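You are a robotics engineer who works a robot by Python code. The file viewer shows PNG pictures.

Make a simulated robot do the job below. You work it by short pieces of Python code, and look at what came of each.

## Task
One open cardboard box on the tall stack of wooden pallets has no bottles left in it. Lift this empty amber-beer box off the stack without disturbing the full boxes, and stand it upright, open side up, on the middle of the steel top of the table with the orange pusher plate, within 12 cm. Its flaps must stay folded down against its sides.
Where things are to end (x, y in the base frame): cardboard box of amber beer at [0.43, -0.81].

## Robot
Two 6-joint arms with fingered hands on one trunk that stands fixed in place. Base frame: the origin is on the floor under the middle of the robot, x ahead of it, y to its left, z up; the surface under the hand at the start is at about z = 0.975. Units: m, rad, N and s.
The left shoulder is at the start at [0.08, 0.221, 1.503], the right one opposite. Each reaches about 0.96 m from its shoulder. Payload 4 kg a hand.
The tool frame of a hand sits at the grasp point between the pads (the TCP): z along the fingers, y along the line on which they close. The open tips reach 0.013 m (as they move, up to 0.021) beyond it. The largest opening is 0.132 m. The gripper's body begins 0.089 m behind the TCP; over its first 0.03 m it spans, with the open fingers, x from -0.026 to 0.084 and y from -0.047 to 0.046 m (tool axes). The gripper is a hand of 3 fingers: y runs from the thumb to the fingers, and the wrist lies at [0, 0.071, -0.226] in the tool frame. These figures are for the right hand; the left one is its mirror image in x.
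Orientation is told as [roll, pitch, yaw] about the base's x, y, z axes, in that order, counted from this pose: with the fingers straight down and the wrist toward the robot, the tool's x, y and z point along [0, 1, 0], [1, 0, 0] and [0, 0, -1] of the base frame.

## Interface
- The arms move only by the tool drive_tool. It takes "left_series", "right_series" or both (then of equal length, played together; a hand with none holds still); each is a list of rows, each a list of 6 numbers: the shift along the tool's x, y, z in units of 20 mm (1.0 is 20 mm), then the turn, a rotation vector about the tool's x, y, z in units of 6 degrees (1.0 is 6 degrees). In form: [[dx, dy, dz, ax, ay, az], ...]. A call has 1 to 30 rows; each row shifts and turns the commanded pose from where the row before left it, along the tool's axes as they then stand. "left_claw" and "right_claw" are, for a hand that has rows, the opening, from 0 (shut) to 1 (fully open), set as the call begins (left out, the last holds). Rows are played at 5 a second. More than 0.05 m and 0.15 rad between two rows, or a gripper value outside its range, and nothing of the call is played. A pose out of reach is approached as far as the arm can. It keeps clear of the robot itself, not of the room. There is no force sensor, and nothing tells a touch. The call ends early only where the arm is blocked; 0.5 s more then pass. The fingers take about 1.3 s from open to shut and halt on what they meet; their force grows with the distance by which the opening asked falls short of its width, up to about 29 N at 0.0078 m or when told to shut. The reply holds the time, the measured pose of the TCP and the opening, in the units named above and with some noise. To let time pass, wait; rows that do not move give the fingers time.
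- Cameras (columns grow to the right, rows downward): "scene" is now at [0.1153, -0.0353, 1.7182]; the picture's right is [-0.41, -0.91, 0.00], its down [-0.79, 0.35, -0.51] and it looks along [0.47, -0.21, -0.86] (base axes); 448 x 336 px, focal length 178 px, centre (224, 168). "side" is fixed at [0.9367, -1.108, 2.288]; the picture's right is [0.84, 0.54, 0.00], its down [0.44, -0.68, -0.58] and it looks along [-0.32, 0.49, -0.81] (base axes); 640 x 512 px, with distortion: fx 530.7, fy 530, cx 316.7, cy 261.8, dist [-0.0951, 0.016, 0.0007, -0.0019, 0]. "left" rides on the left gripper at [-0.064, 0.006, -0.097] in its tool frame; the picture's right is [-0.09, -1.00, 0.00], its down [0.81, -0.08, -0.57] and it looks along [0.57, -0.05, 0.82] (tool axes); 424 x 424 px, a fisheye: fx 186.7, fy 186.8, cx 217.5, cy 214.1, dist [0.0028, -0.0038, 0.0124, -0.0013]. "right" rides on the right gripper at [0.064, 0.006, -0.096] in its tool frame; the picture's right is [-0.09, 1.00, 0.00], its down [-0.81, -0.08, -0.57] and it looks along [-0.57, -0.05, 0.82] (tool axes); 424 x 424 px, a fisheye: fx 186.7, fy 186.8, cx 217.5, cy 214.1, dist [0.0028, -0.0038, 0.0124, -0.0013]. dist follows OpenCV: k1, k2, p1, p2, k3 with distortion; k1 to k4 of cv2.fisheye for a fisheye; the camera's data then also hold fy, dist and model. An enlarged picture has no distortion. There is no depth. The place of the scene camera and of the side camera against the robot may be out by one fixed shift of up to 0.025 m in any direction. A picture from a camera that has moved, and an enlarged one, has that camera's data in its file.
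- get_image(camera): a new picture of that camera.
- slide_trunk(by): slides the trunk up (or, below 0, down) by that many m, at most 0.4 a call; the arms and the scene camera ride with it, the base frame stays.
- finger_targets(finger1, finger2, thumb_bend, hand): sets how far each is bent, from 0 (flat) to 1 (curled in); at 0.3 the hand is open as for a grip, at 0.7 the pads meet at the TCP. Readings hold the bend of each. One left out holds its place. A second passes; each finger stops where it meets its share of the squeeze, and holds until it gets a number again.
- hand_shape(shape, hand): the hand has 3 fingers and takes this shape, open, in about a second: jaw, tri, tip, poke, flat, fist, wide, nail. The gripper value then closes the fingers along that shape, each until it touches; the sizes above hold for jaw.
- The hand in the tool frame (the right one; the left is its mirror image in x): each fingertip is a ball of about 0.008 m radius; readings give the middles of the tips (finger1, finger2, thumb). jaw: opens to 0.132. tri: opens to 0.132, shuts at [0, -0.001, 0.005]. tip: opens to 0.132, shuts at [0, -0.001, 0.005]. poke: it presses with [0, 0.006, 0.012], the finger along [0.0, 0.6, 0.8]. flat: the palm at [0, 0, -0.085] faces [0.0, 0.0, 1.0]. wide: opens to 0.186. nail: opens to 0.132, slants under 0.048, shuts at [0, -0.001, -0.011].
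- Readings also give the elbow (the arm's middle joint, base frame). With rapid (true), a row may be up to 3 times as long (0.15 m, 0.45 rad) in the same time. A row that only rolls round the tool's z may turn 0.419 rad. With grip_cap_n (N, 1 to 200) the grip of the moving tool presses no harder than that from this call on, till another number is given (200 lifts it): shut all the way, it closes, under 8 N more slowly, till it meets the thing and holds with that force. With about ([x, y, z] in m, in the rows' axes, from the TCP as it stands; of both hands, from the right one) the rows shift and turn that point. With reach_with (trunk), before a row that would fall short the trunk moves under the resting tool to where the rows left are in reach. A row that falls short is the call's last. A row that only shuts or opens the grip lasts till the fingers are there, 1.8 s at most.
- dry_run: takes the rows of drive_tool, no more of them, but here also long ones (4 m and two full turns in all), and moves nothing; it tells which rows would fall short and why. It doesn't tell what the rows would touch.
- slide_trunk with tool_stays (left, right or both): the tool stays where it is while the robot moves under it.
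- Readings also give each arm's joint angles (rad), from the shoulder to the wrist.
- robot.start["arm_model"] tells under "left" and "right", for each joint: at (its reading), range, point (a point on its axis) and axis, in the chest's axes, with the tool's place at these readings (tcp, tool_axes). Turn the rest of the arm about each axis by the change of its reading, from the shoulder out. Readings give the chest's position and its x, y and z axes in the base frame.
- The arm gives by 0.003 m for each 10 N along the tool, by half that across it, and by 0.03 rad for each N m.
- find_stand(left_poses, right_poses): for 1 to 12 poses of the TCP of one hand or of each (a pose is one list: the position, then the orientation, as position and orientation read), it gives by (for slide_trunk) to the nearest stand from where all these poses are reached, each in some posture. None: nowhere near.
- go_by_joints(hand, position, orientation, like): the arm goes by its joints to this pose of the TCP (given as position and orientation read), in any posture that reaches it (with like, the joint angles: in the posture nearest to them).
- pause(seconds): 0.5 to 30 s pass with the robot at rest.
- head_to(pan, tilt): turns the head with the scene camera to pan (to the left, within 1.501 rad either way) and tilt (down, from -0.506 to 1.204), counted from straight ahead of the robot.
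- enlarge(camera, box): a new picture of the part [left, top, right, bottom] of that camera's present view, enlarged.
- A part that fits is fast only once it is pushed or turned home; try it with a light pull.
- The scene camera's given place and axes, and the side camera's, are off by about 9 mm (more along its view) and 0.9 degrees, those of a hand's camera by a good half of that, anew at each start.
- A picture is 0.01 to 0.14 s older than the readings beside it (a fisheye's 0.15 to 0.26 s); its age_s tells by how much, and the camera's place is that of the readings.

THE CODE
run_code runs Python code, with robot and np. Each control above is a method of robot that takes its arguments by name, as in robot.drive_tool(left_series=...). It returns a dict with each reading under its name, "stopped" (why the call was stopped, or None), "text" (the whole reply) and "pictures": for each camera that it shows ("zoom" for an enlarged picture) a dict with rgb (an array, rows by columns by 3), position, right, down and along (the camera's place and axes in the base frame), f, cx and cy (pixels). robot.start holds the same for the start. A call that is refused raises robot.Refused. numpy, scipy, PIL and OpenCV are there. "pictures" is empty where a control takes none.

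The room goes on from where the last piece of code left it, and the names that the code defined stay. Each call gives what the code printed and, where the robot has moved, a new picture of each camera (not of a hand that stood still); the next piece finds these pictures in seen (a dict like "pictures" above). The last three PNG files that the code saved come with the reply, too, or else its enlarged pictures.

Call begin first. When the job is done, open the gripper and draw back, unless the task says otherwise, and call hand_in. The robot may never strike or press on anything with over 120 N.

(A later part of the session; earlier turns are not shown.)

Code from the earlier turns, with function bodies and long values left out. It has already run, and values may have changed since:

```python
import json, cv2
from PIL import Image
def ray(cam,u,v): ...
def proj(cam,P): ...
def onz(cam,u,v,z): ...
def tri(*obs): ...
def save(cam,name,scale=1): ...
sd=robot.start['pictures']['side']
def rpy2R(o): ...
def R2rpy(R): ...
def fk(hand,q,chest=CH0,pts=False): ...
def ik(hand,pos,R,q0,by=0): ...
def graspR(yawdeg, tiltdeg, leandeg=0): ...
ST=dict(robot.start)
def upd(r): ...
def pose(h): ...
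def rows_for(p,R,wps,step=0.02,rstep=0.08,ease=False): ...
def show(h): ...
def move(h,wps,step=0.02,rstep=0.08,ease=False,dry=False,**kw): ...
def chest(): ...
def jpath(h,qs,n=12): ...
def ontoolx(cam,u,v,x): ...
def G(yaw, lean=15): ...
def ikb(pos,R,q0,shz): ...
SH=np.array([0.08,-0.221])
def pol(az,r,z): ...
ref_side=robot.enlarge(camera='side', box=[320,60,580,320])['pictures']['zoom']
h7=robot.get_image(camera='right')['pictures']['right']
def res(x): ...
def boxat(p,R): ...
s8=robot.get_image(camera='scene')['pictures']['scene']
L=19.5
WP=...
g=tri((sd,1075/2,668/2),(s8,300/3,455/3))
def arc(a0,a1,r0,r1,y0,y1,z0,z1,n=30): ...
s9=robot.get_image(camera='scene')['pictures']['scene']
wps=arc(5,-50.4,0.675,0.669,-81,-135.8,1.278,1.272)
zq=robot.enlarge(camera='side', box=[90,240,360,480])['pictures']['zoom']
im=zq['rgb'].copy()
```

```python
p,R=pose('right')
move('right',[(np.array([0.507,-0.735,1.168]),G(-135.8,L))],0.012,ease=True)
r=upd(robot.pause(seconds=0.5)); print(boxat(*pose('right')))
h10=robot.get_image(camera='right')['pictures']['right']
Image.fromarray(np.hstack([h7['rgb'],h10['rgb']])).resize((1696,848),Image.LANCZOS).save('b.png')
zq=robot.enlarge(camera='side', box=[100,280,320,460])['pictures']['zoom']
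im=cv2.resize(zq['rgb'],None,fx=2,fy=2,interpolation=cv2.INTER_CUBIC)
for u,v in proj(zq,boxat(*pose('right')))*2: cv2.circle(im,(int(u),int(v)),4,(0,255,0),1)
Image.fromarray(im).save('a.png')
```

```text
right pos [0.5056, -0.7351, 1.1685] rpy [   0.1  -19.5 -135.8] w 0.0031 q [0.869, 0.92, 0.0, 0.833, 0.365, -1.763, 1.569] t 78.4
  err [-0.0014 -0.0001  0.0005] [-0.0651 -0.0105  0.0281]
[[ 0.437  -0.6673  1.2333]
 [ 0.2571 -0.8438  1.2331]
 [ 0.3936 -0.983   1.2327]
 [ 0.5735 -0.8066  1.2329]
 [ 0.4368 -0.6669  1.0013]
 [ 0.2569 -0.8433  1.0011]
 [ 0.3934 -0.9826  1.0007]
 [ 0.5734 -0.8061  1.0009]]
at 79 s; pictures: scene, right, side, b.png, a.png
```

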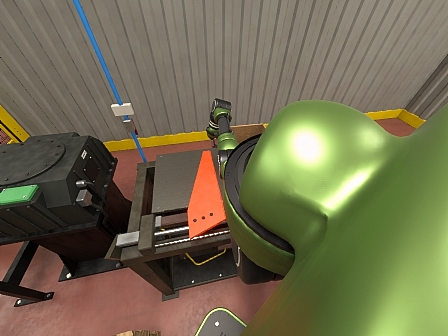

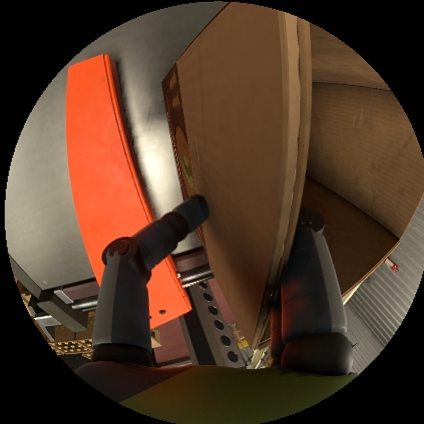

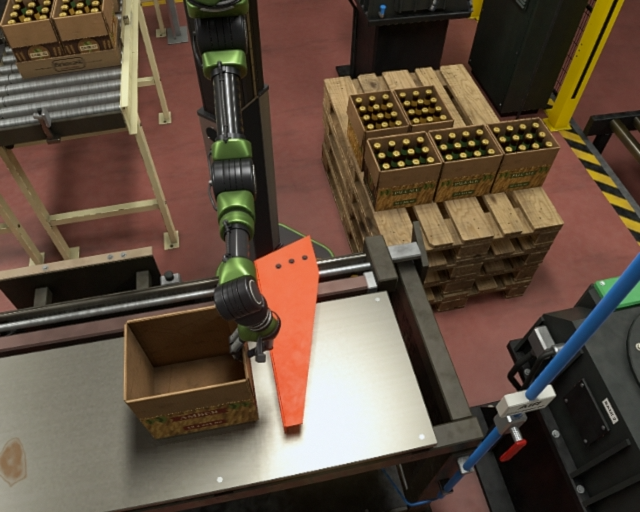

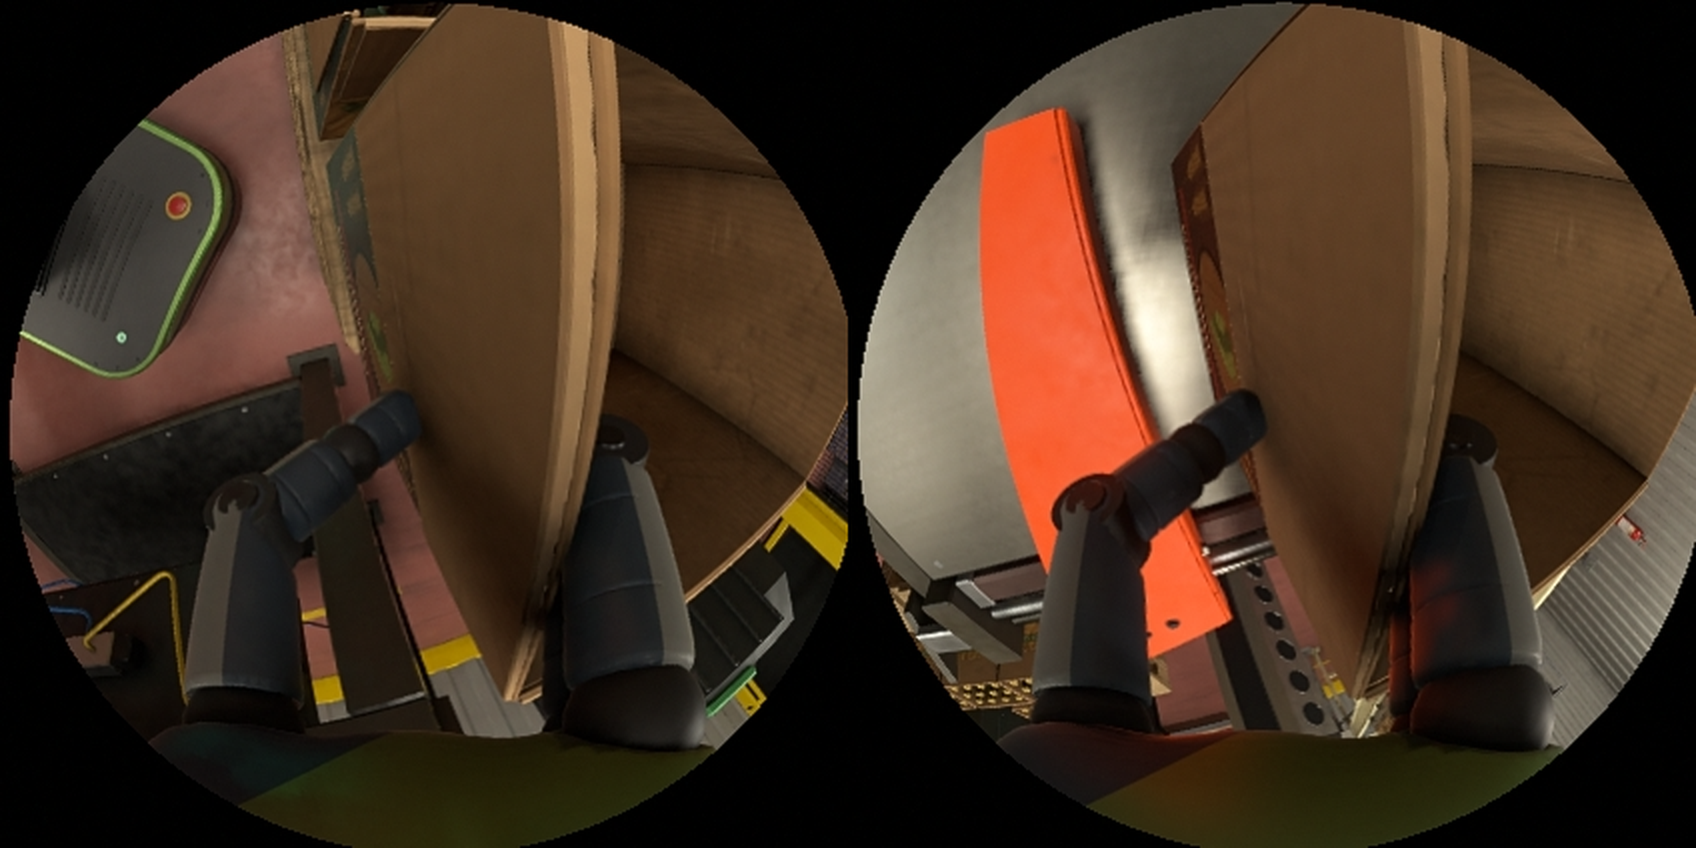

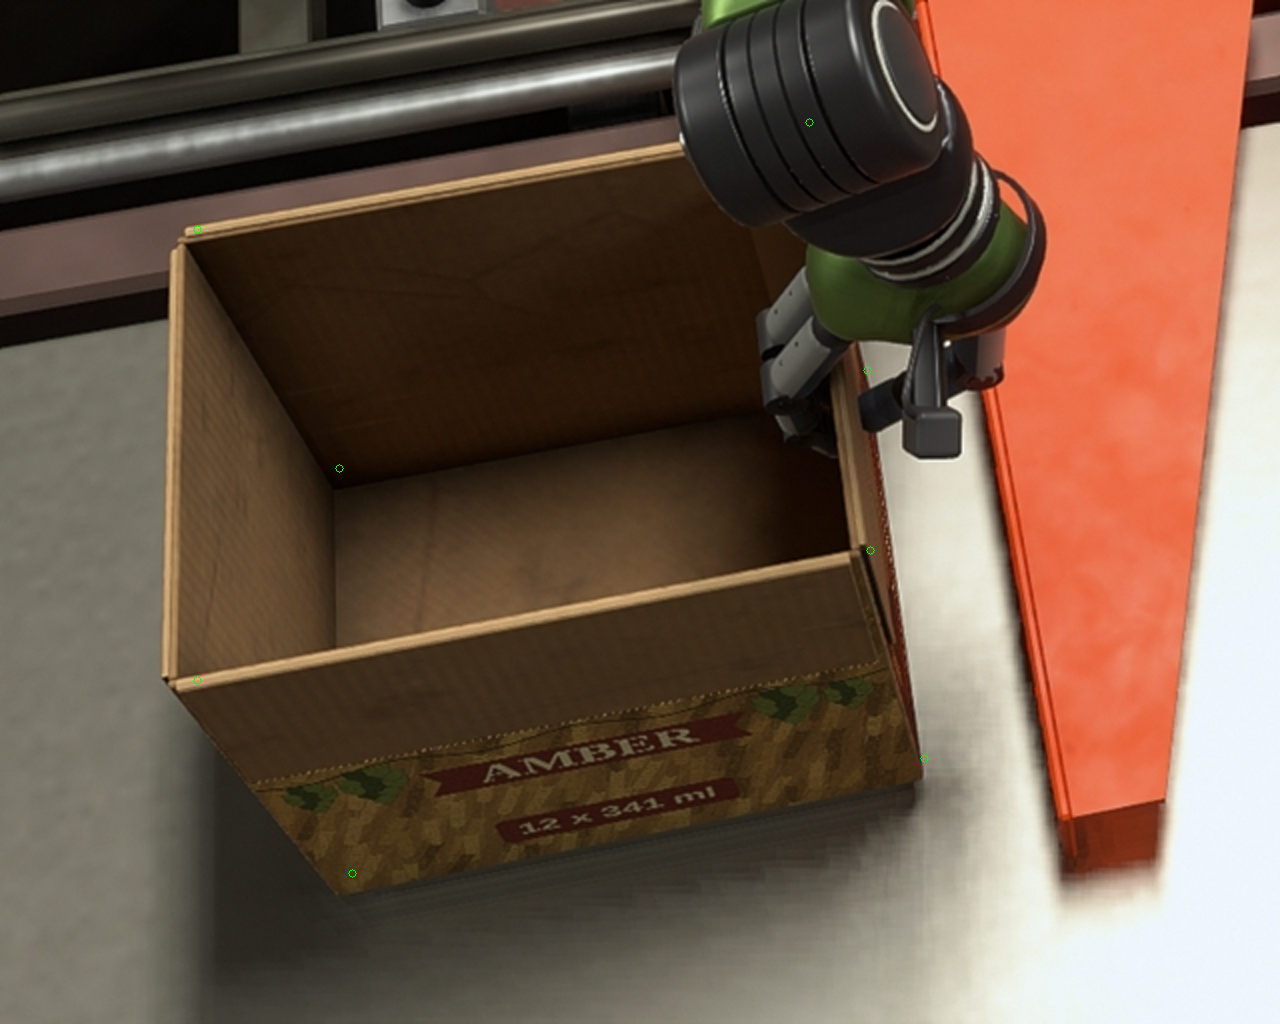

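```python
def gray(c): return cv2.cvtColor(c['rgb'],cv2.COLOR_RGB2GRAY).astype(np.float32)
def shot(): return robot.enlarge(camera='side', box=[100,280,320,460])['pictures']['zoom']
def track(a,b,u,v,w=22,s=14):
    t=a[v-w:v+w,u-w:u+w]; m=cv2.matchTemplate(b[v-w-s:v+w+s,u-w-s:u+w+s],t,cv2.TM_CCOEFF_NORMED)
    j,i=np.unravel_index(m.argmax(),m.shape)
    def sub(l,c,r): return 0.5*(l-r)/(l-2*c+r)
    if 0<j<m.shape[0]-1 and 0<i<m.shape[1]-1: return np.array([i-s+sub(*m[j,i-1:i+2]),j-s+sub(*m[j-1:j+2,i])])
    return np.array([i-s,j-s],float)
prev=gray(zq); zprev=ST['right_position'][2]
pts={'farRim':(90,340),'nearRim':(425,278),'logoL':(170,400),'logoR':(405,352)}
def stepdown(dz):
    global prev,zprev
    R=pose('right')[1]; d=R.T@np.array([0,0,-dz])/0.02
    n=max(1,int(round(dz/0.003)))
    upd(robot.drive_tool(right_series=[[*(d/n),0,0,0]]*n)); upd(robot.pause(seconds=0.5))
    c=shot(); g=gray(c); z=ST['right_position'][2]
    print('z',z,'dz',round(z-zprev,4),np.round(np.degrees(ST['right_orientation']),1),{k:np.round(track(prev,g,*p),1).tolist() for k,p in pts.items()})
    prev=g; zprev=z; return c
for dz in [0.012,0.004,0.004]: c=stepdown(dz)
save(c,'a.png',2)
```

```text
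z 1.155 dz -0.0134 [   0.1  -19.5 -135.8] {'farRim': [2.7, 5.7], 'nearRim': [-0.2, 6.7], 'logoL': [2.0, 4.9], 'logoR': [-0.0, 5.6]}
z 1.1517 dz -0.0033 [  -0.1  -19.7 -135.8] {'farRim': [2.1, 1.2], 'nearRim': [0.6, 2.1], 'logoL': [1.0, 0.9], 'logoR': [0.2, 1.5]}
z 1.1474 dz -0.0043 [  -0.1  -19.9 -135.7] {'farRim': [1.3, 2.7], 'nearRim': [-0.2, 3.1], 'logoL': [-0.1, 1.2], 'logoR': [-0.1, 1.4]}
at 83 s; pictures: scene, right, side, a.png
```

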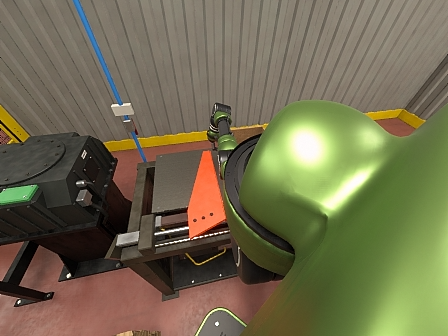

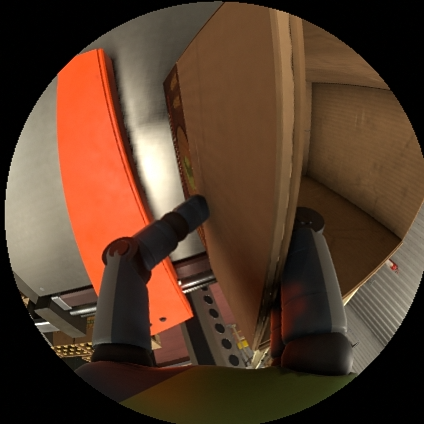

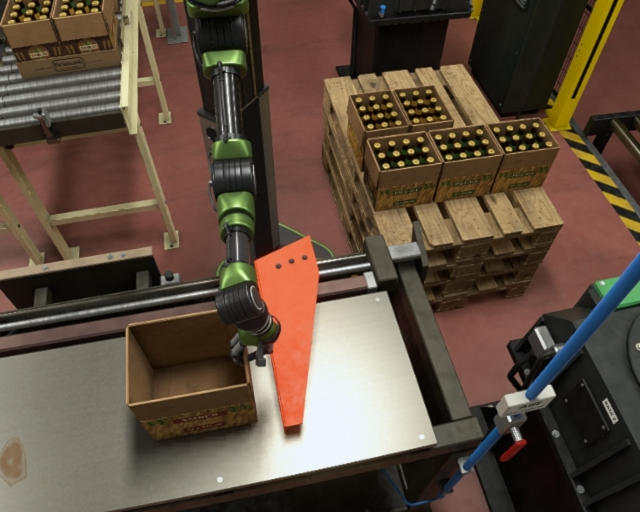

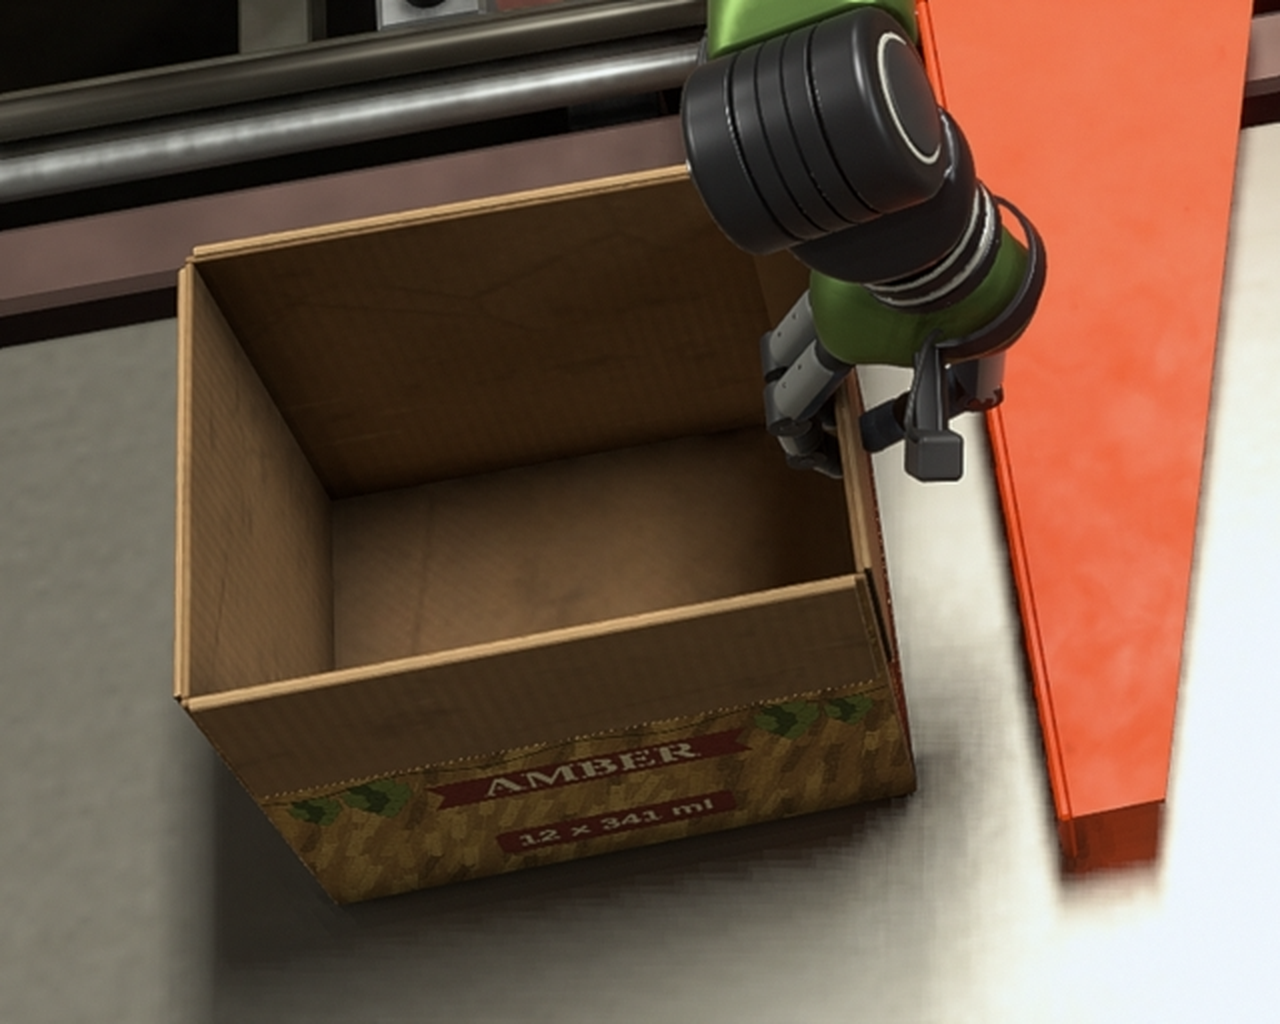

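```python
pts={'farRim':(94,350),'nearRim':(428,288),'logoL':(172,404),'logoR':(405,358)}
c=stepdown(0.002)
```

```text
z 1.1478 dz 0.0004 [  -0.1  -20.  -135.7] {'farRim': [1.0, 0.2], 'nearRim': [0.7, 0.6], 'logoL': [0.8, 0.0], 'logoR': [1.2, 0.1]}
at 84 s; pictures: scene, side, 105_zoom.png
```

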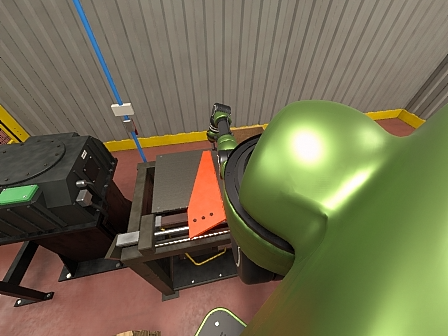

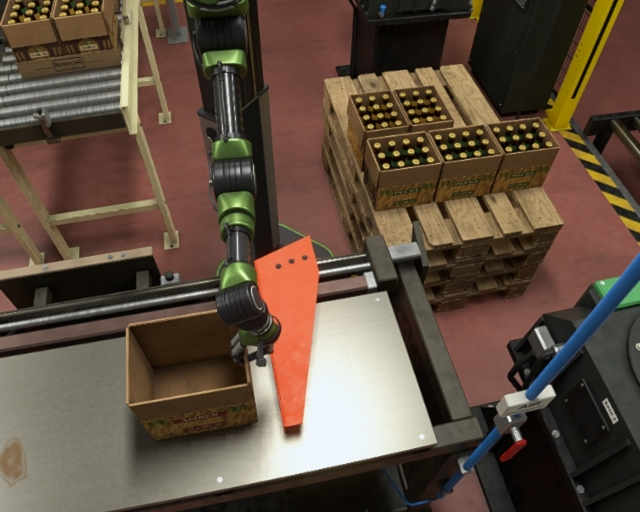

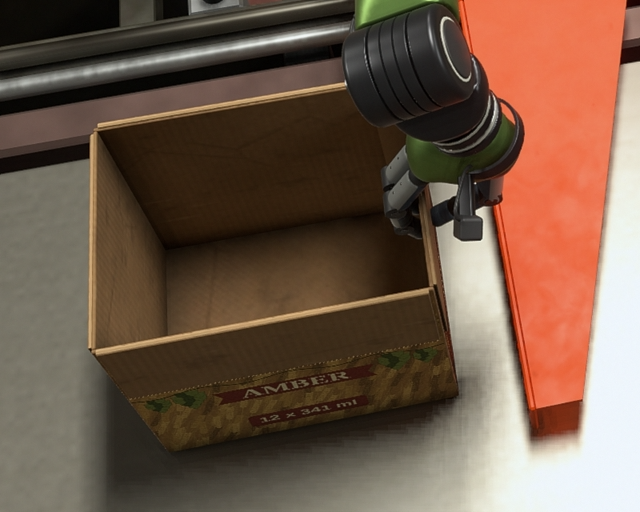

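```python
upd(robot.drive_tool(right_series=[[0]*6],right_claw=0.15)); upd(robot.pause(seconds=0.5)); show('right')
upd(robot.drive_tool(right_series=[[0]*6],right_claw=0.55)); upd(robot.pause(seconds=0.5)); show('right')
c=shot(); g=gray(c); print({k:np.round(track(prev,g,*p),1).tolist() for k,p in pts.items()}); prev=g
save(c,'a.png',1.5)
```

```text
right pos [0.5042, -0.7345, 1.1442] rpy [   0.1  -19.5 -135.8] w 0.0188 q [0.871, 0.915, 0.0, 0.775, 0.363, -1.705, 1.545] t 86.2
right pos [0.5042, -0.7345, 1.1441] rpy [   0.1  -19.5 -135.8] w 0.0729 q [0.871, 0.915, 0.0, 0.775, 0.363, -1.705, 1.545] t 87.7
{'farRim': [-0.7, 0.7], 'nearRim': [-0.3, 0.2], 'logoL': [-0.1, 0.4], 'logoR': [0.3, 0.1]}
at 88 s; pictures: scene, right, side, a.png
```

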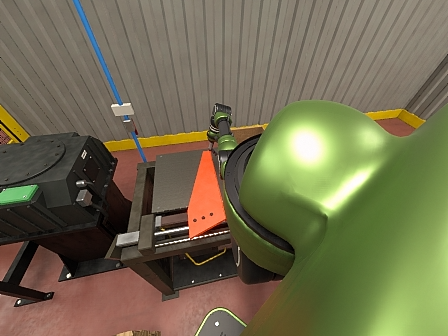

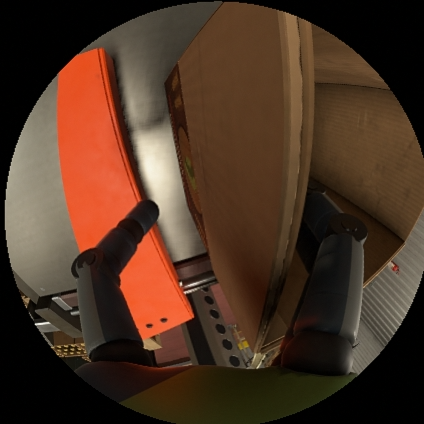

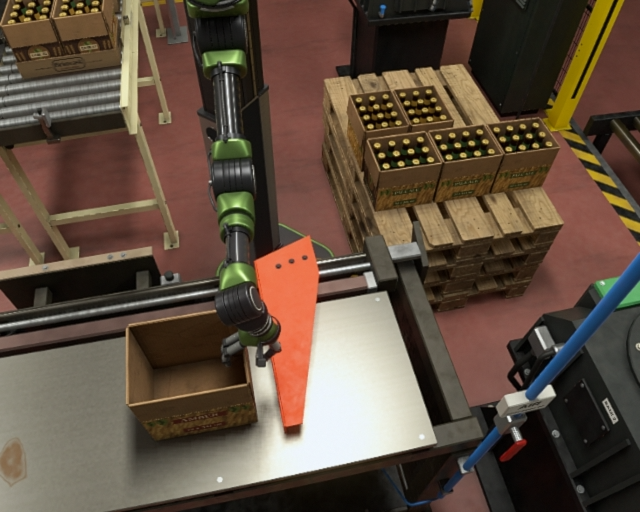

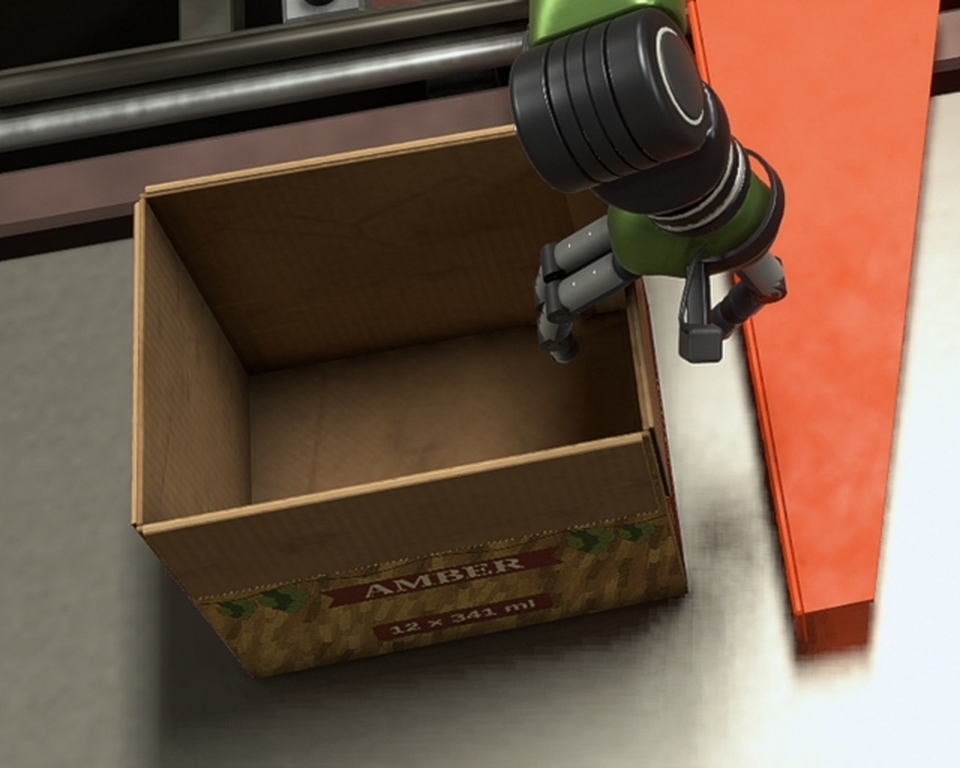

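```python
move('right',[(np.array([0.504,-0.7345,1.275]),G(-135.8,L))],0.012,ease=True)
upd(robot.pause(seconds=0.5))
h11=robot.get_image(camera='right')['pictures']['right']
wps=arc(-50.4,-22,0.668,0.678,-135.8,-107,1.275,1.28,n=16)
move('right',wps,0.04,0.1,right_claw=1.0)
upd(robot.head_to(pan=-0.6,tilt=0.85)); upd(robot.pause(seconds=2))
c=shot(); g=gray(c); print({k:np.round(track(prev,g,*p),1).tolist() for k,p in pts.items()})
save(c,'a.png',2)
now_side=robot.enlarge(camera='side', box=[320,60,580,320])['pictures']['zoom']
Image.fromarray(np.hstack([ref_side['rgb'],now_side['rgb']])).save('b.png')
a,b=gray(ref_side),gray(now_side)
print([np.round(track(a,b,u,v),2).tolist() for u,v in [(165,105),(260,95),(215,185),(340,165),(455,150)]])
sF=robot.get_image(camera='scene')['pictures']['scene']; u,v=proj(sF,[0.417,-0.824,1.1])[0]
cF=robot.enlarge(camera='scene',box=[int(u-60),int(v-50),int(u+60),int(v+45)])['pictures']['zoom']; save(cF,'c.png',2)
```

```text
right pos [0.5065, -0.7354, 1.2758] rpy [  -0.1  -19.4 -135.9] w 0.0729 q [0.871, 1.007, 0.0, 0.977, 0.394, -1.981, 1.658] t 91.5
  err [ 0.0025 -0.0009  0.0008] [ 0.0922 -0.0174 -0.1247]
right pos [0.71, -0.4731, 1.2806] rpy [   0.2  -19.5 -107. ] w 0.1308 q [0.374, 1.044, 0.0, 0.918, 0.387, -1.96, 1.644] t 96.3
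  err [0.0014 0.0019 0.0006] [-0.0835 -0.1439  0.0862]
{'farRim': [0.0, -0.0], 'nearRim': [-0.0, -0.1], 'logoL': [0.0, 0.0], 'logoR': [0.0, -0.0]}
[[0.0, 0.0], [0.0, -0.0], [0.01, -0.01], [-0.01, 0.0], [-0.01, -0.0]]
at 100 s; pictures: scene, right, side, a.png, b.png, c.png
```

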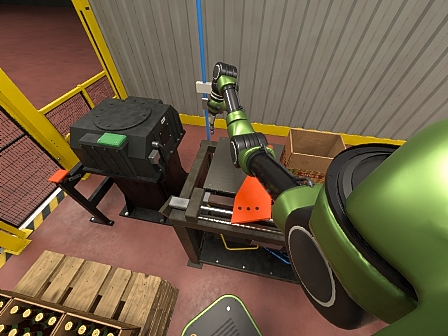

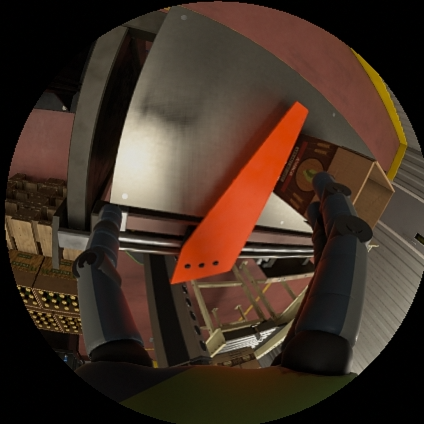

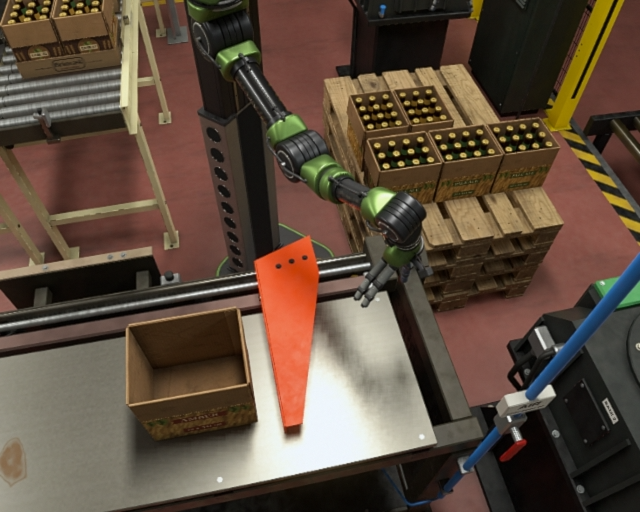

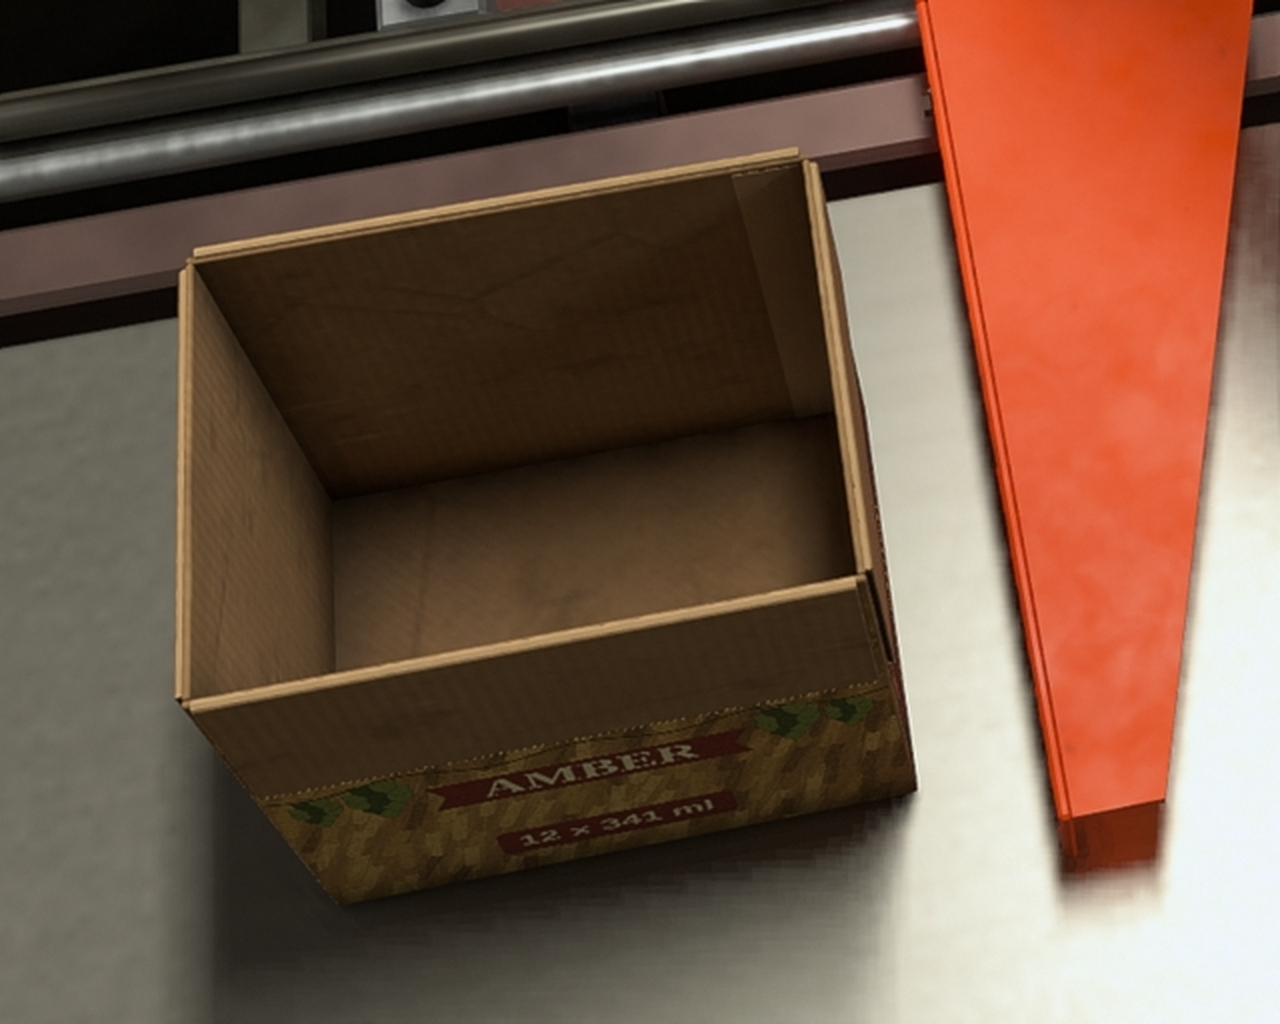

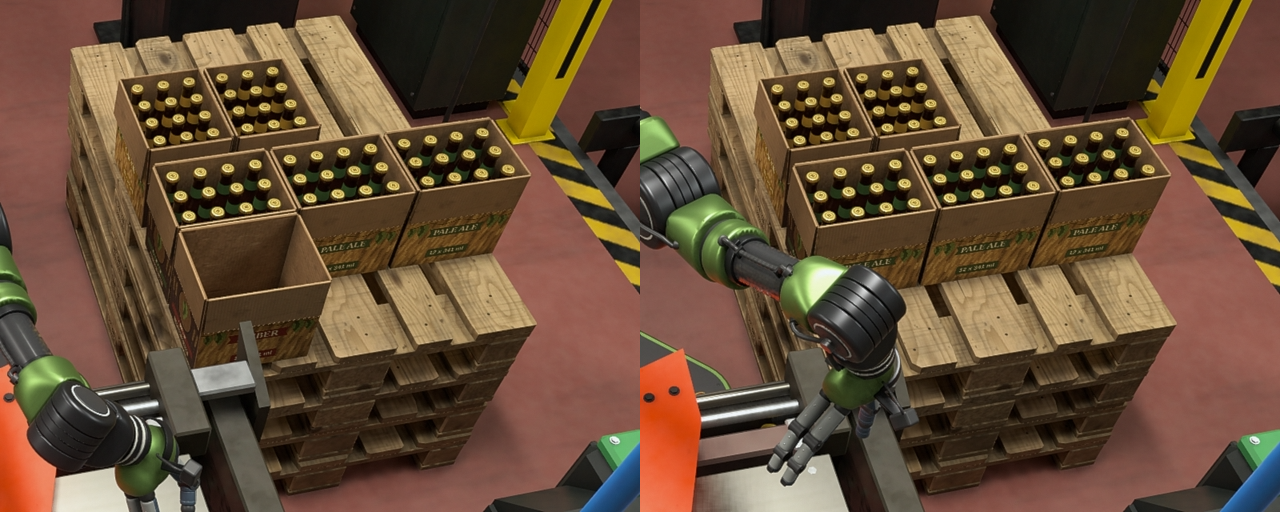

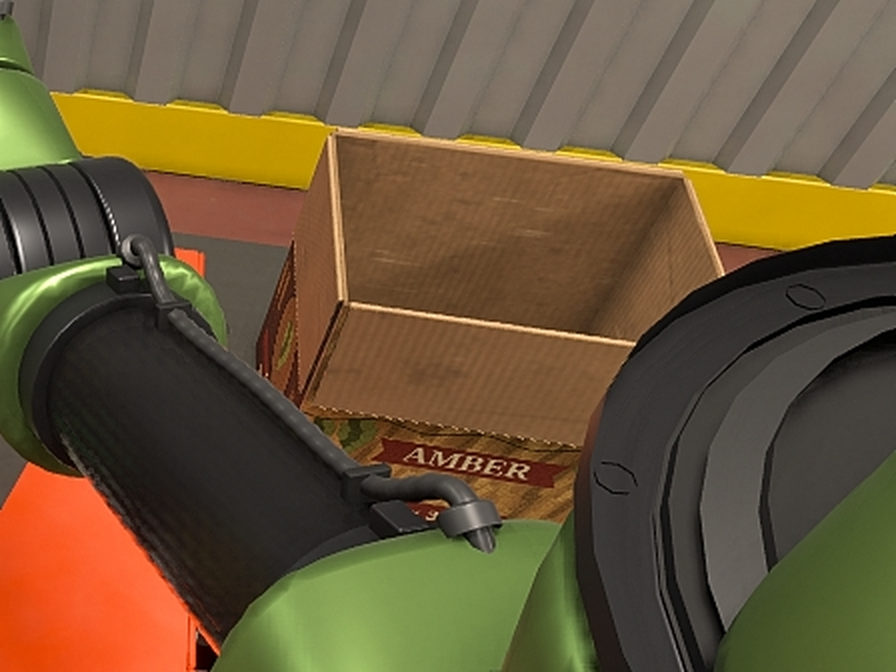

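```python
rim=[onz(c,u/2,v/2,1.212) for u,v in [(190,262),(803,160),(864,574),(186,704)]]
m=np.mean(rim,0); print(m,np.linalg.norm(m[:2]-[0.43,-0.81]))
for a,b in [((803,160),(345,302)),((864,574),(333,131)),((186,704),(684,175))]:
    print(tri((c,a[0]/2,a[1]/2),(cF,b[0]/2,b[1]/2)))
```

```text
[ 0.4109 -0.8314  1.212 ] 0.028723056201272454
(array([ 0.4402, -0.6767,  1.2184]), [0.0015317021318418528, 0.0015317021318417578])
(array([ 0.5738, -0.8121,  1.2218]), [0.0006182809555637604, 0.0006182809555638371])
(array([ 0.3903, -0.9903,  1.2199]), [0.0004237252808143505, 0.0004237252808142298])
at 100 s; pictures: none, as the robot has not moved
```

Request:
hand_in()

```text
Handed in.
```

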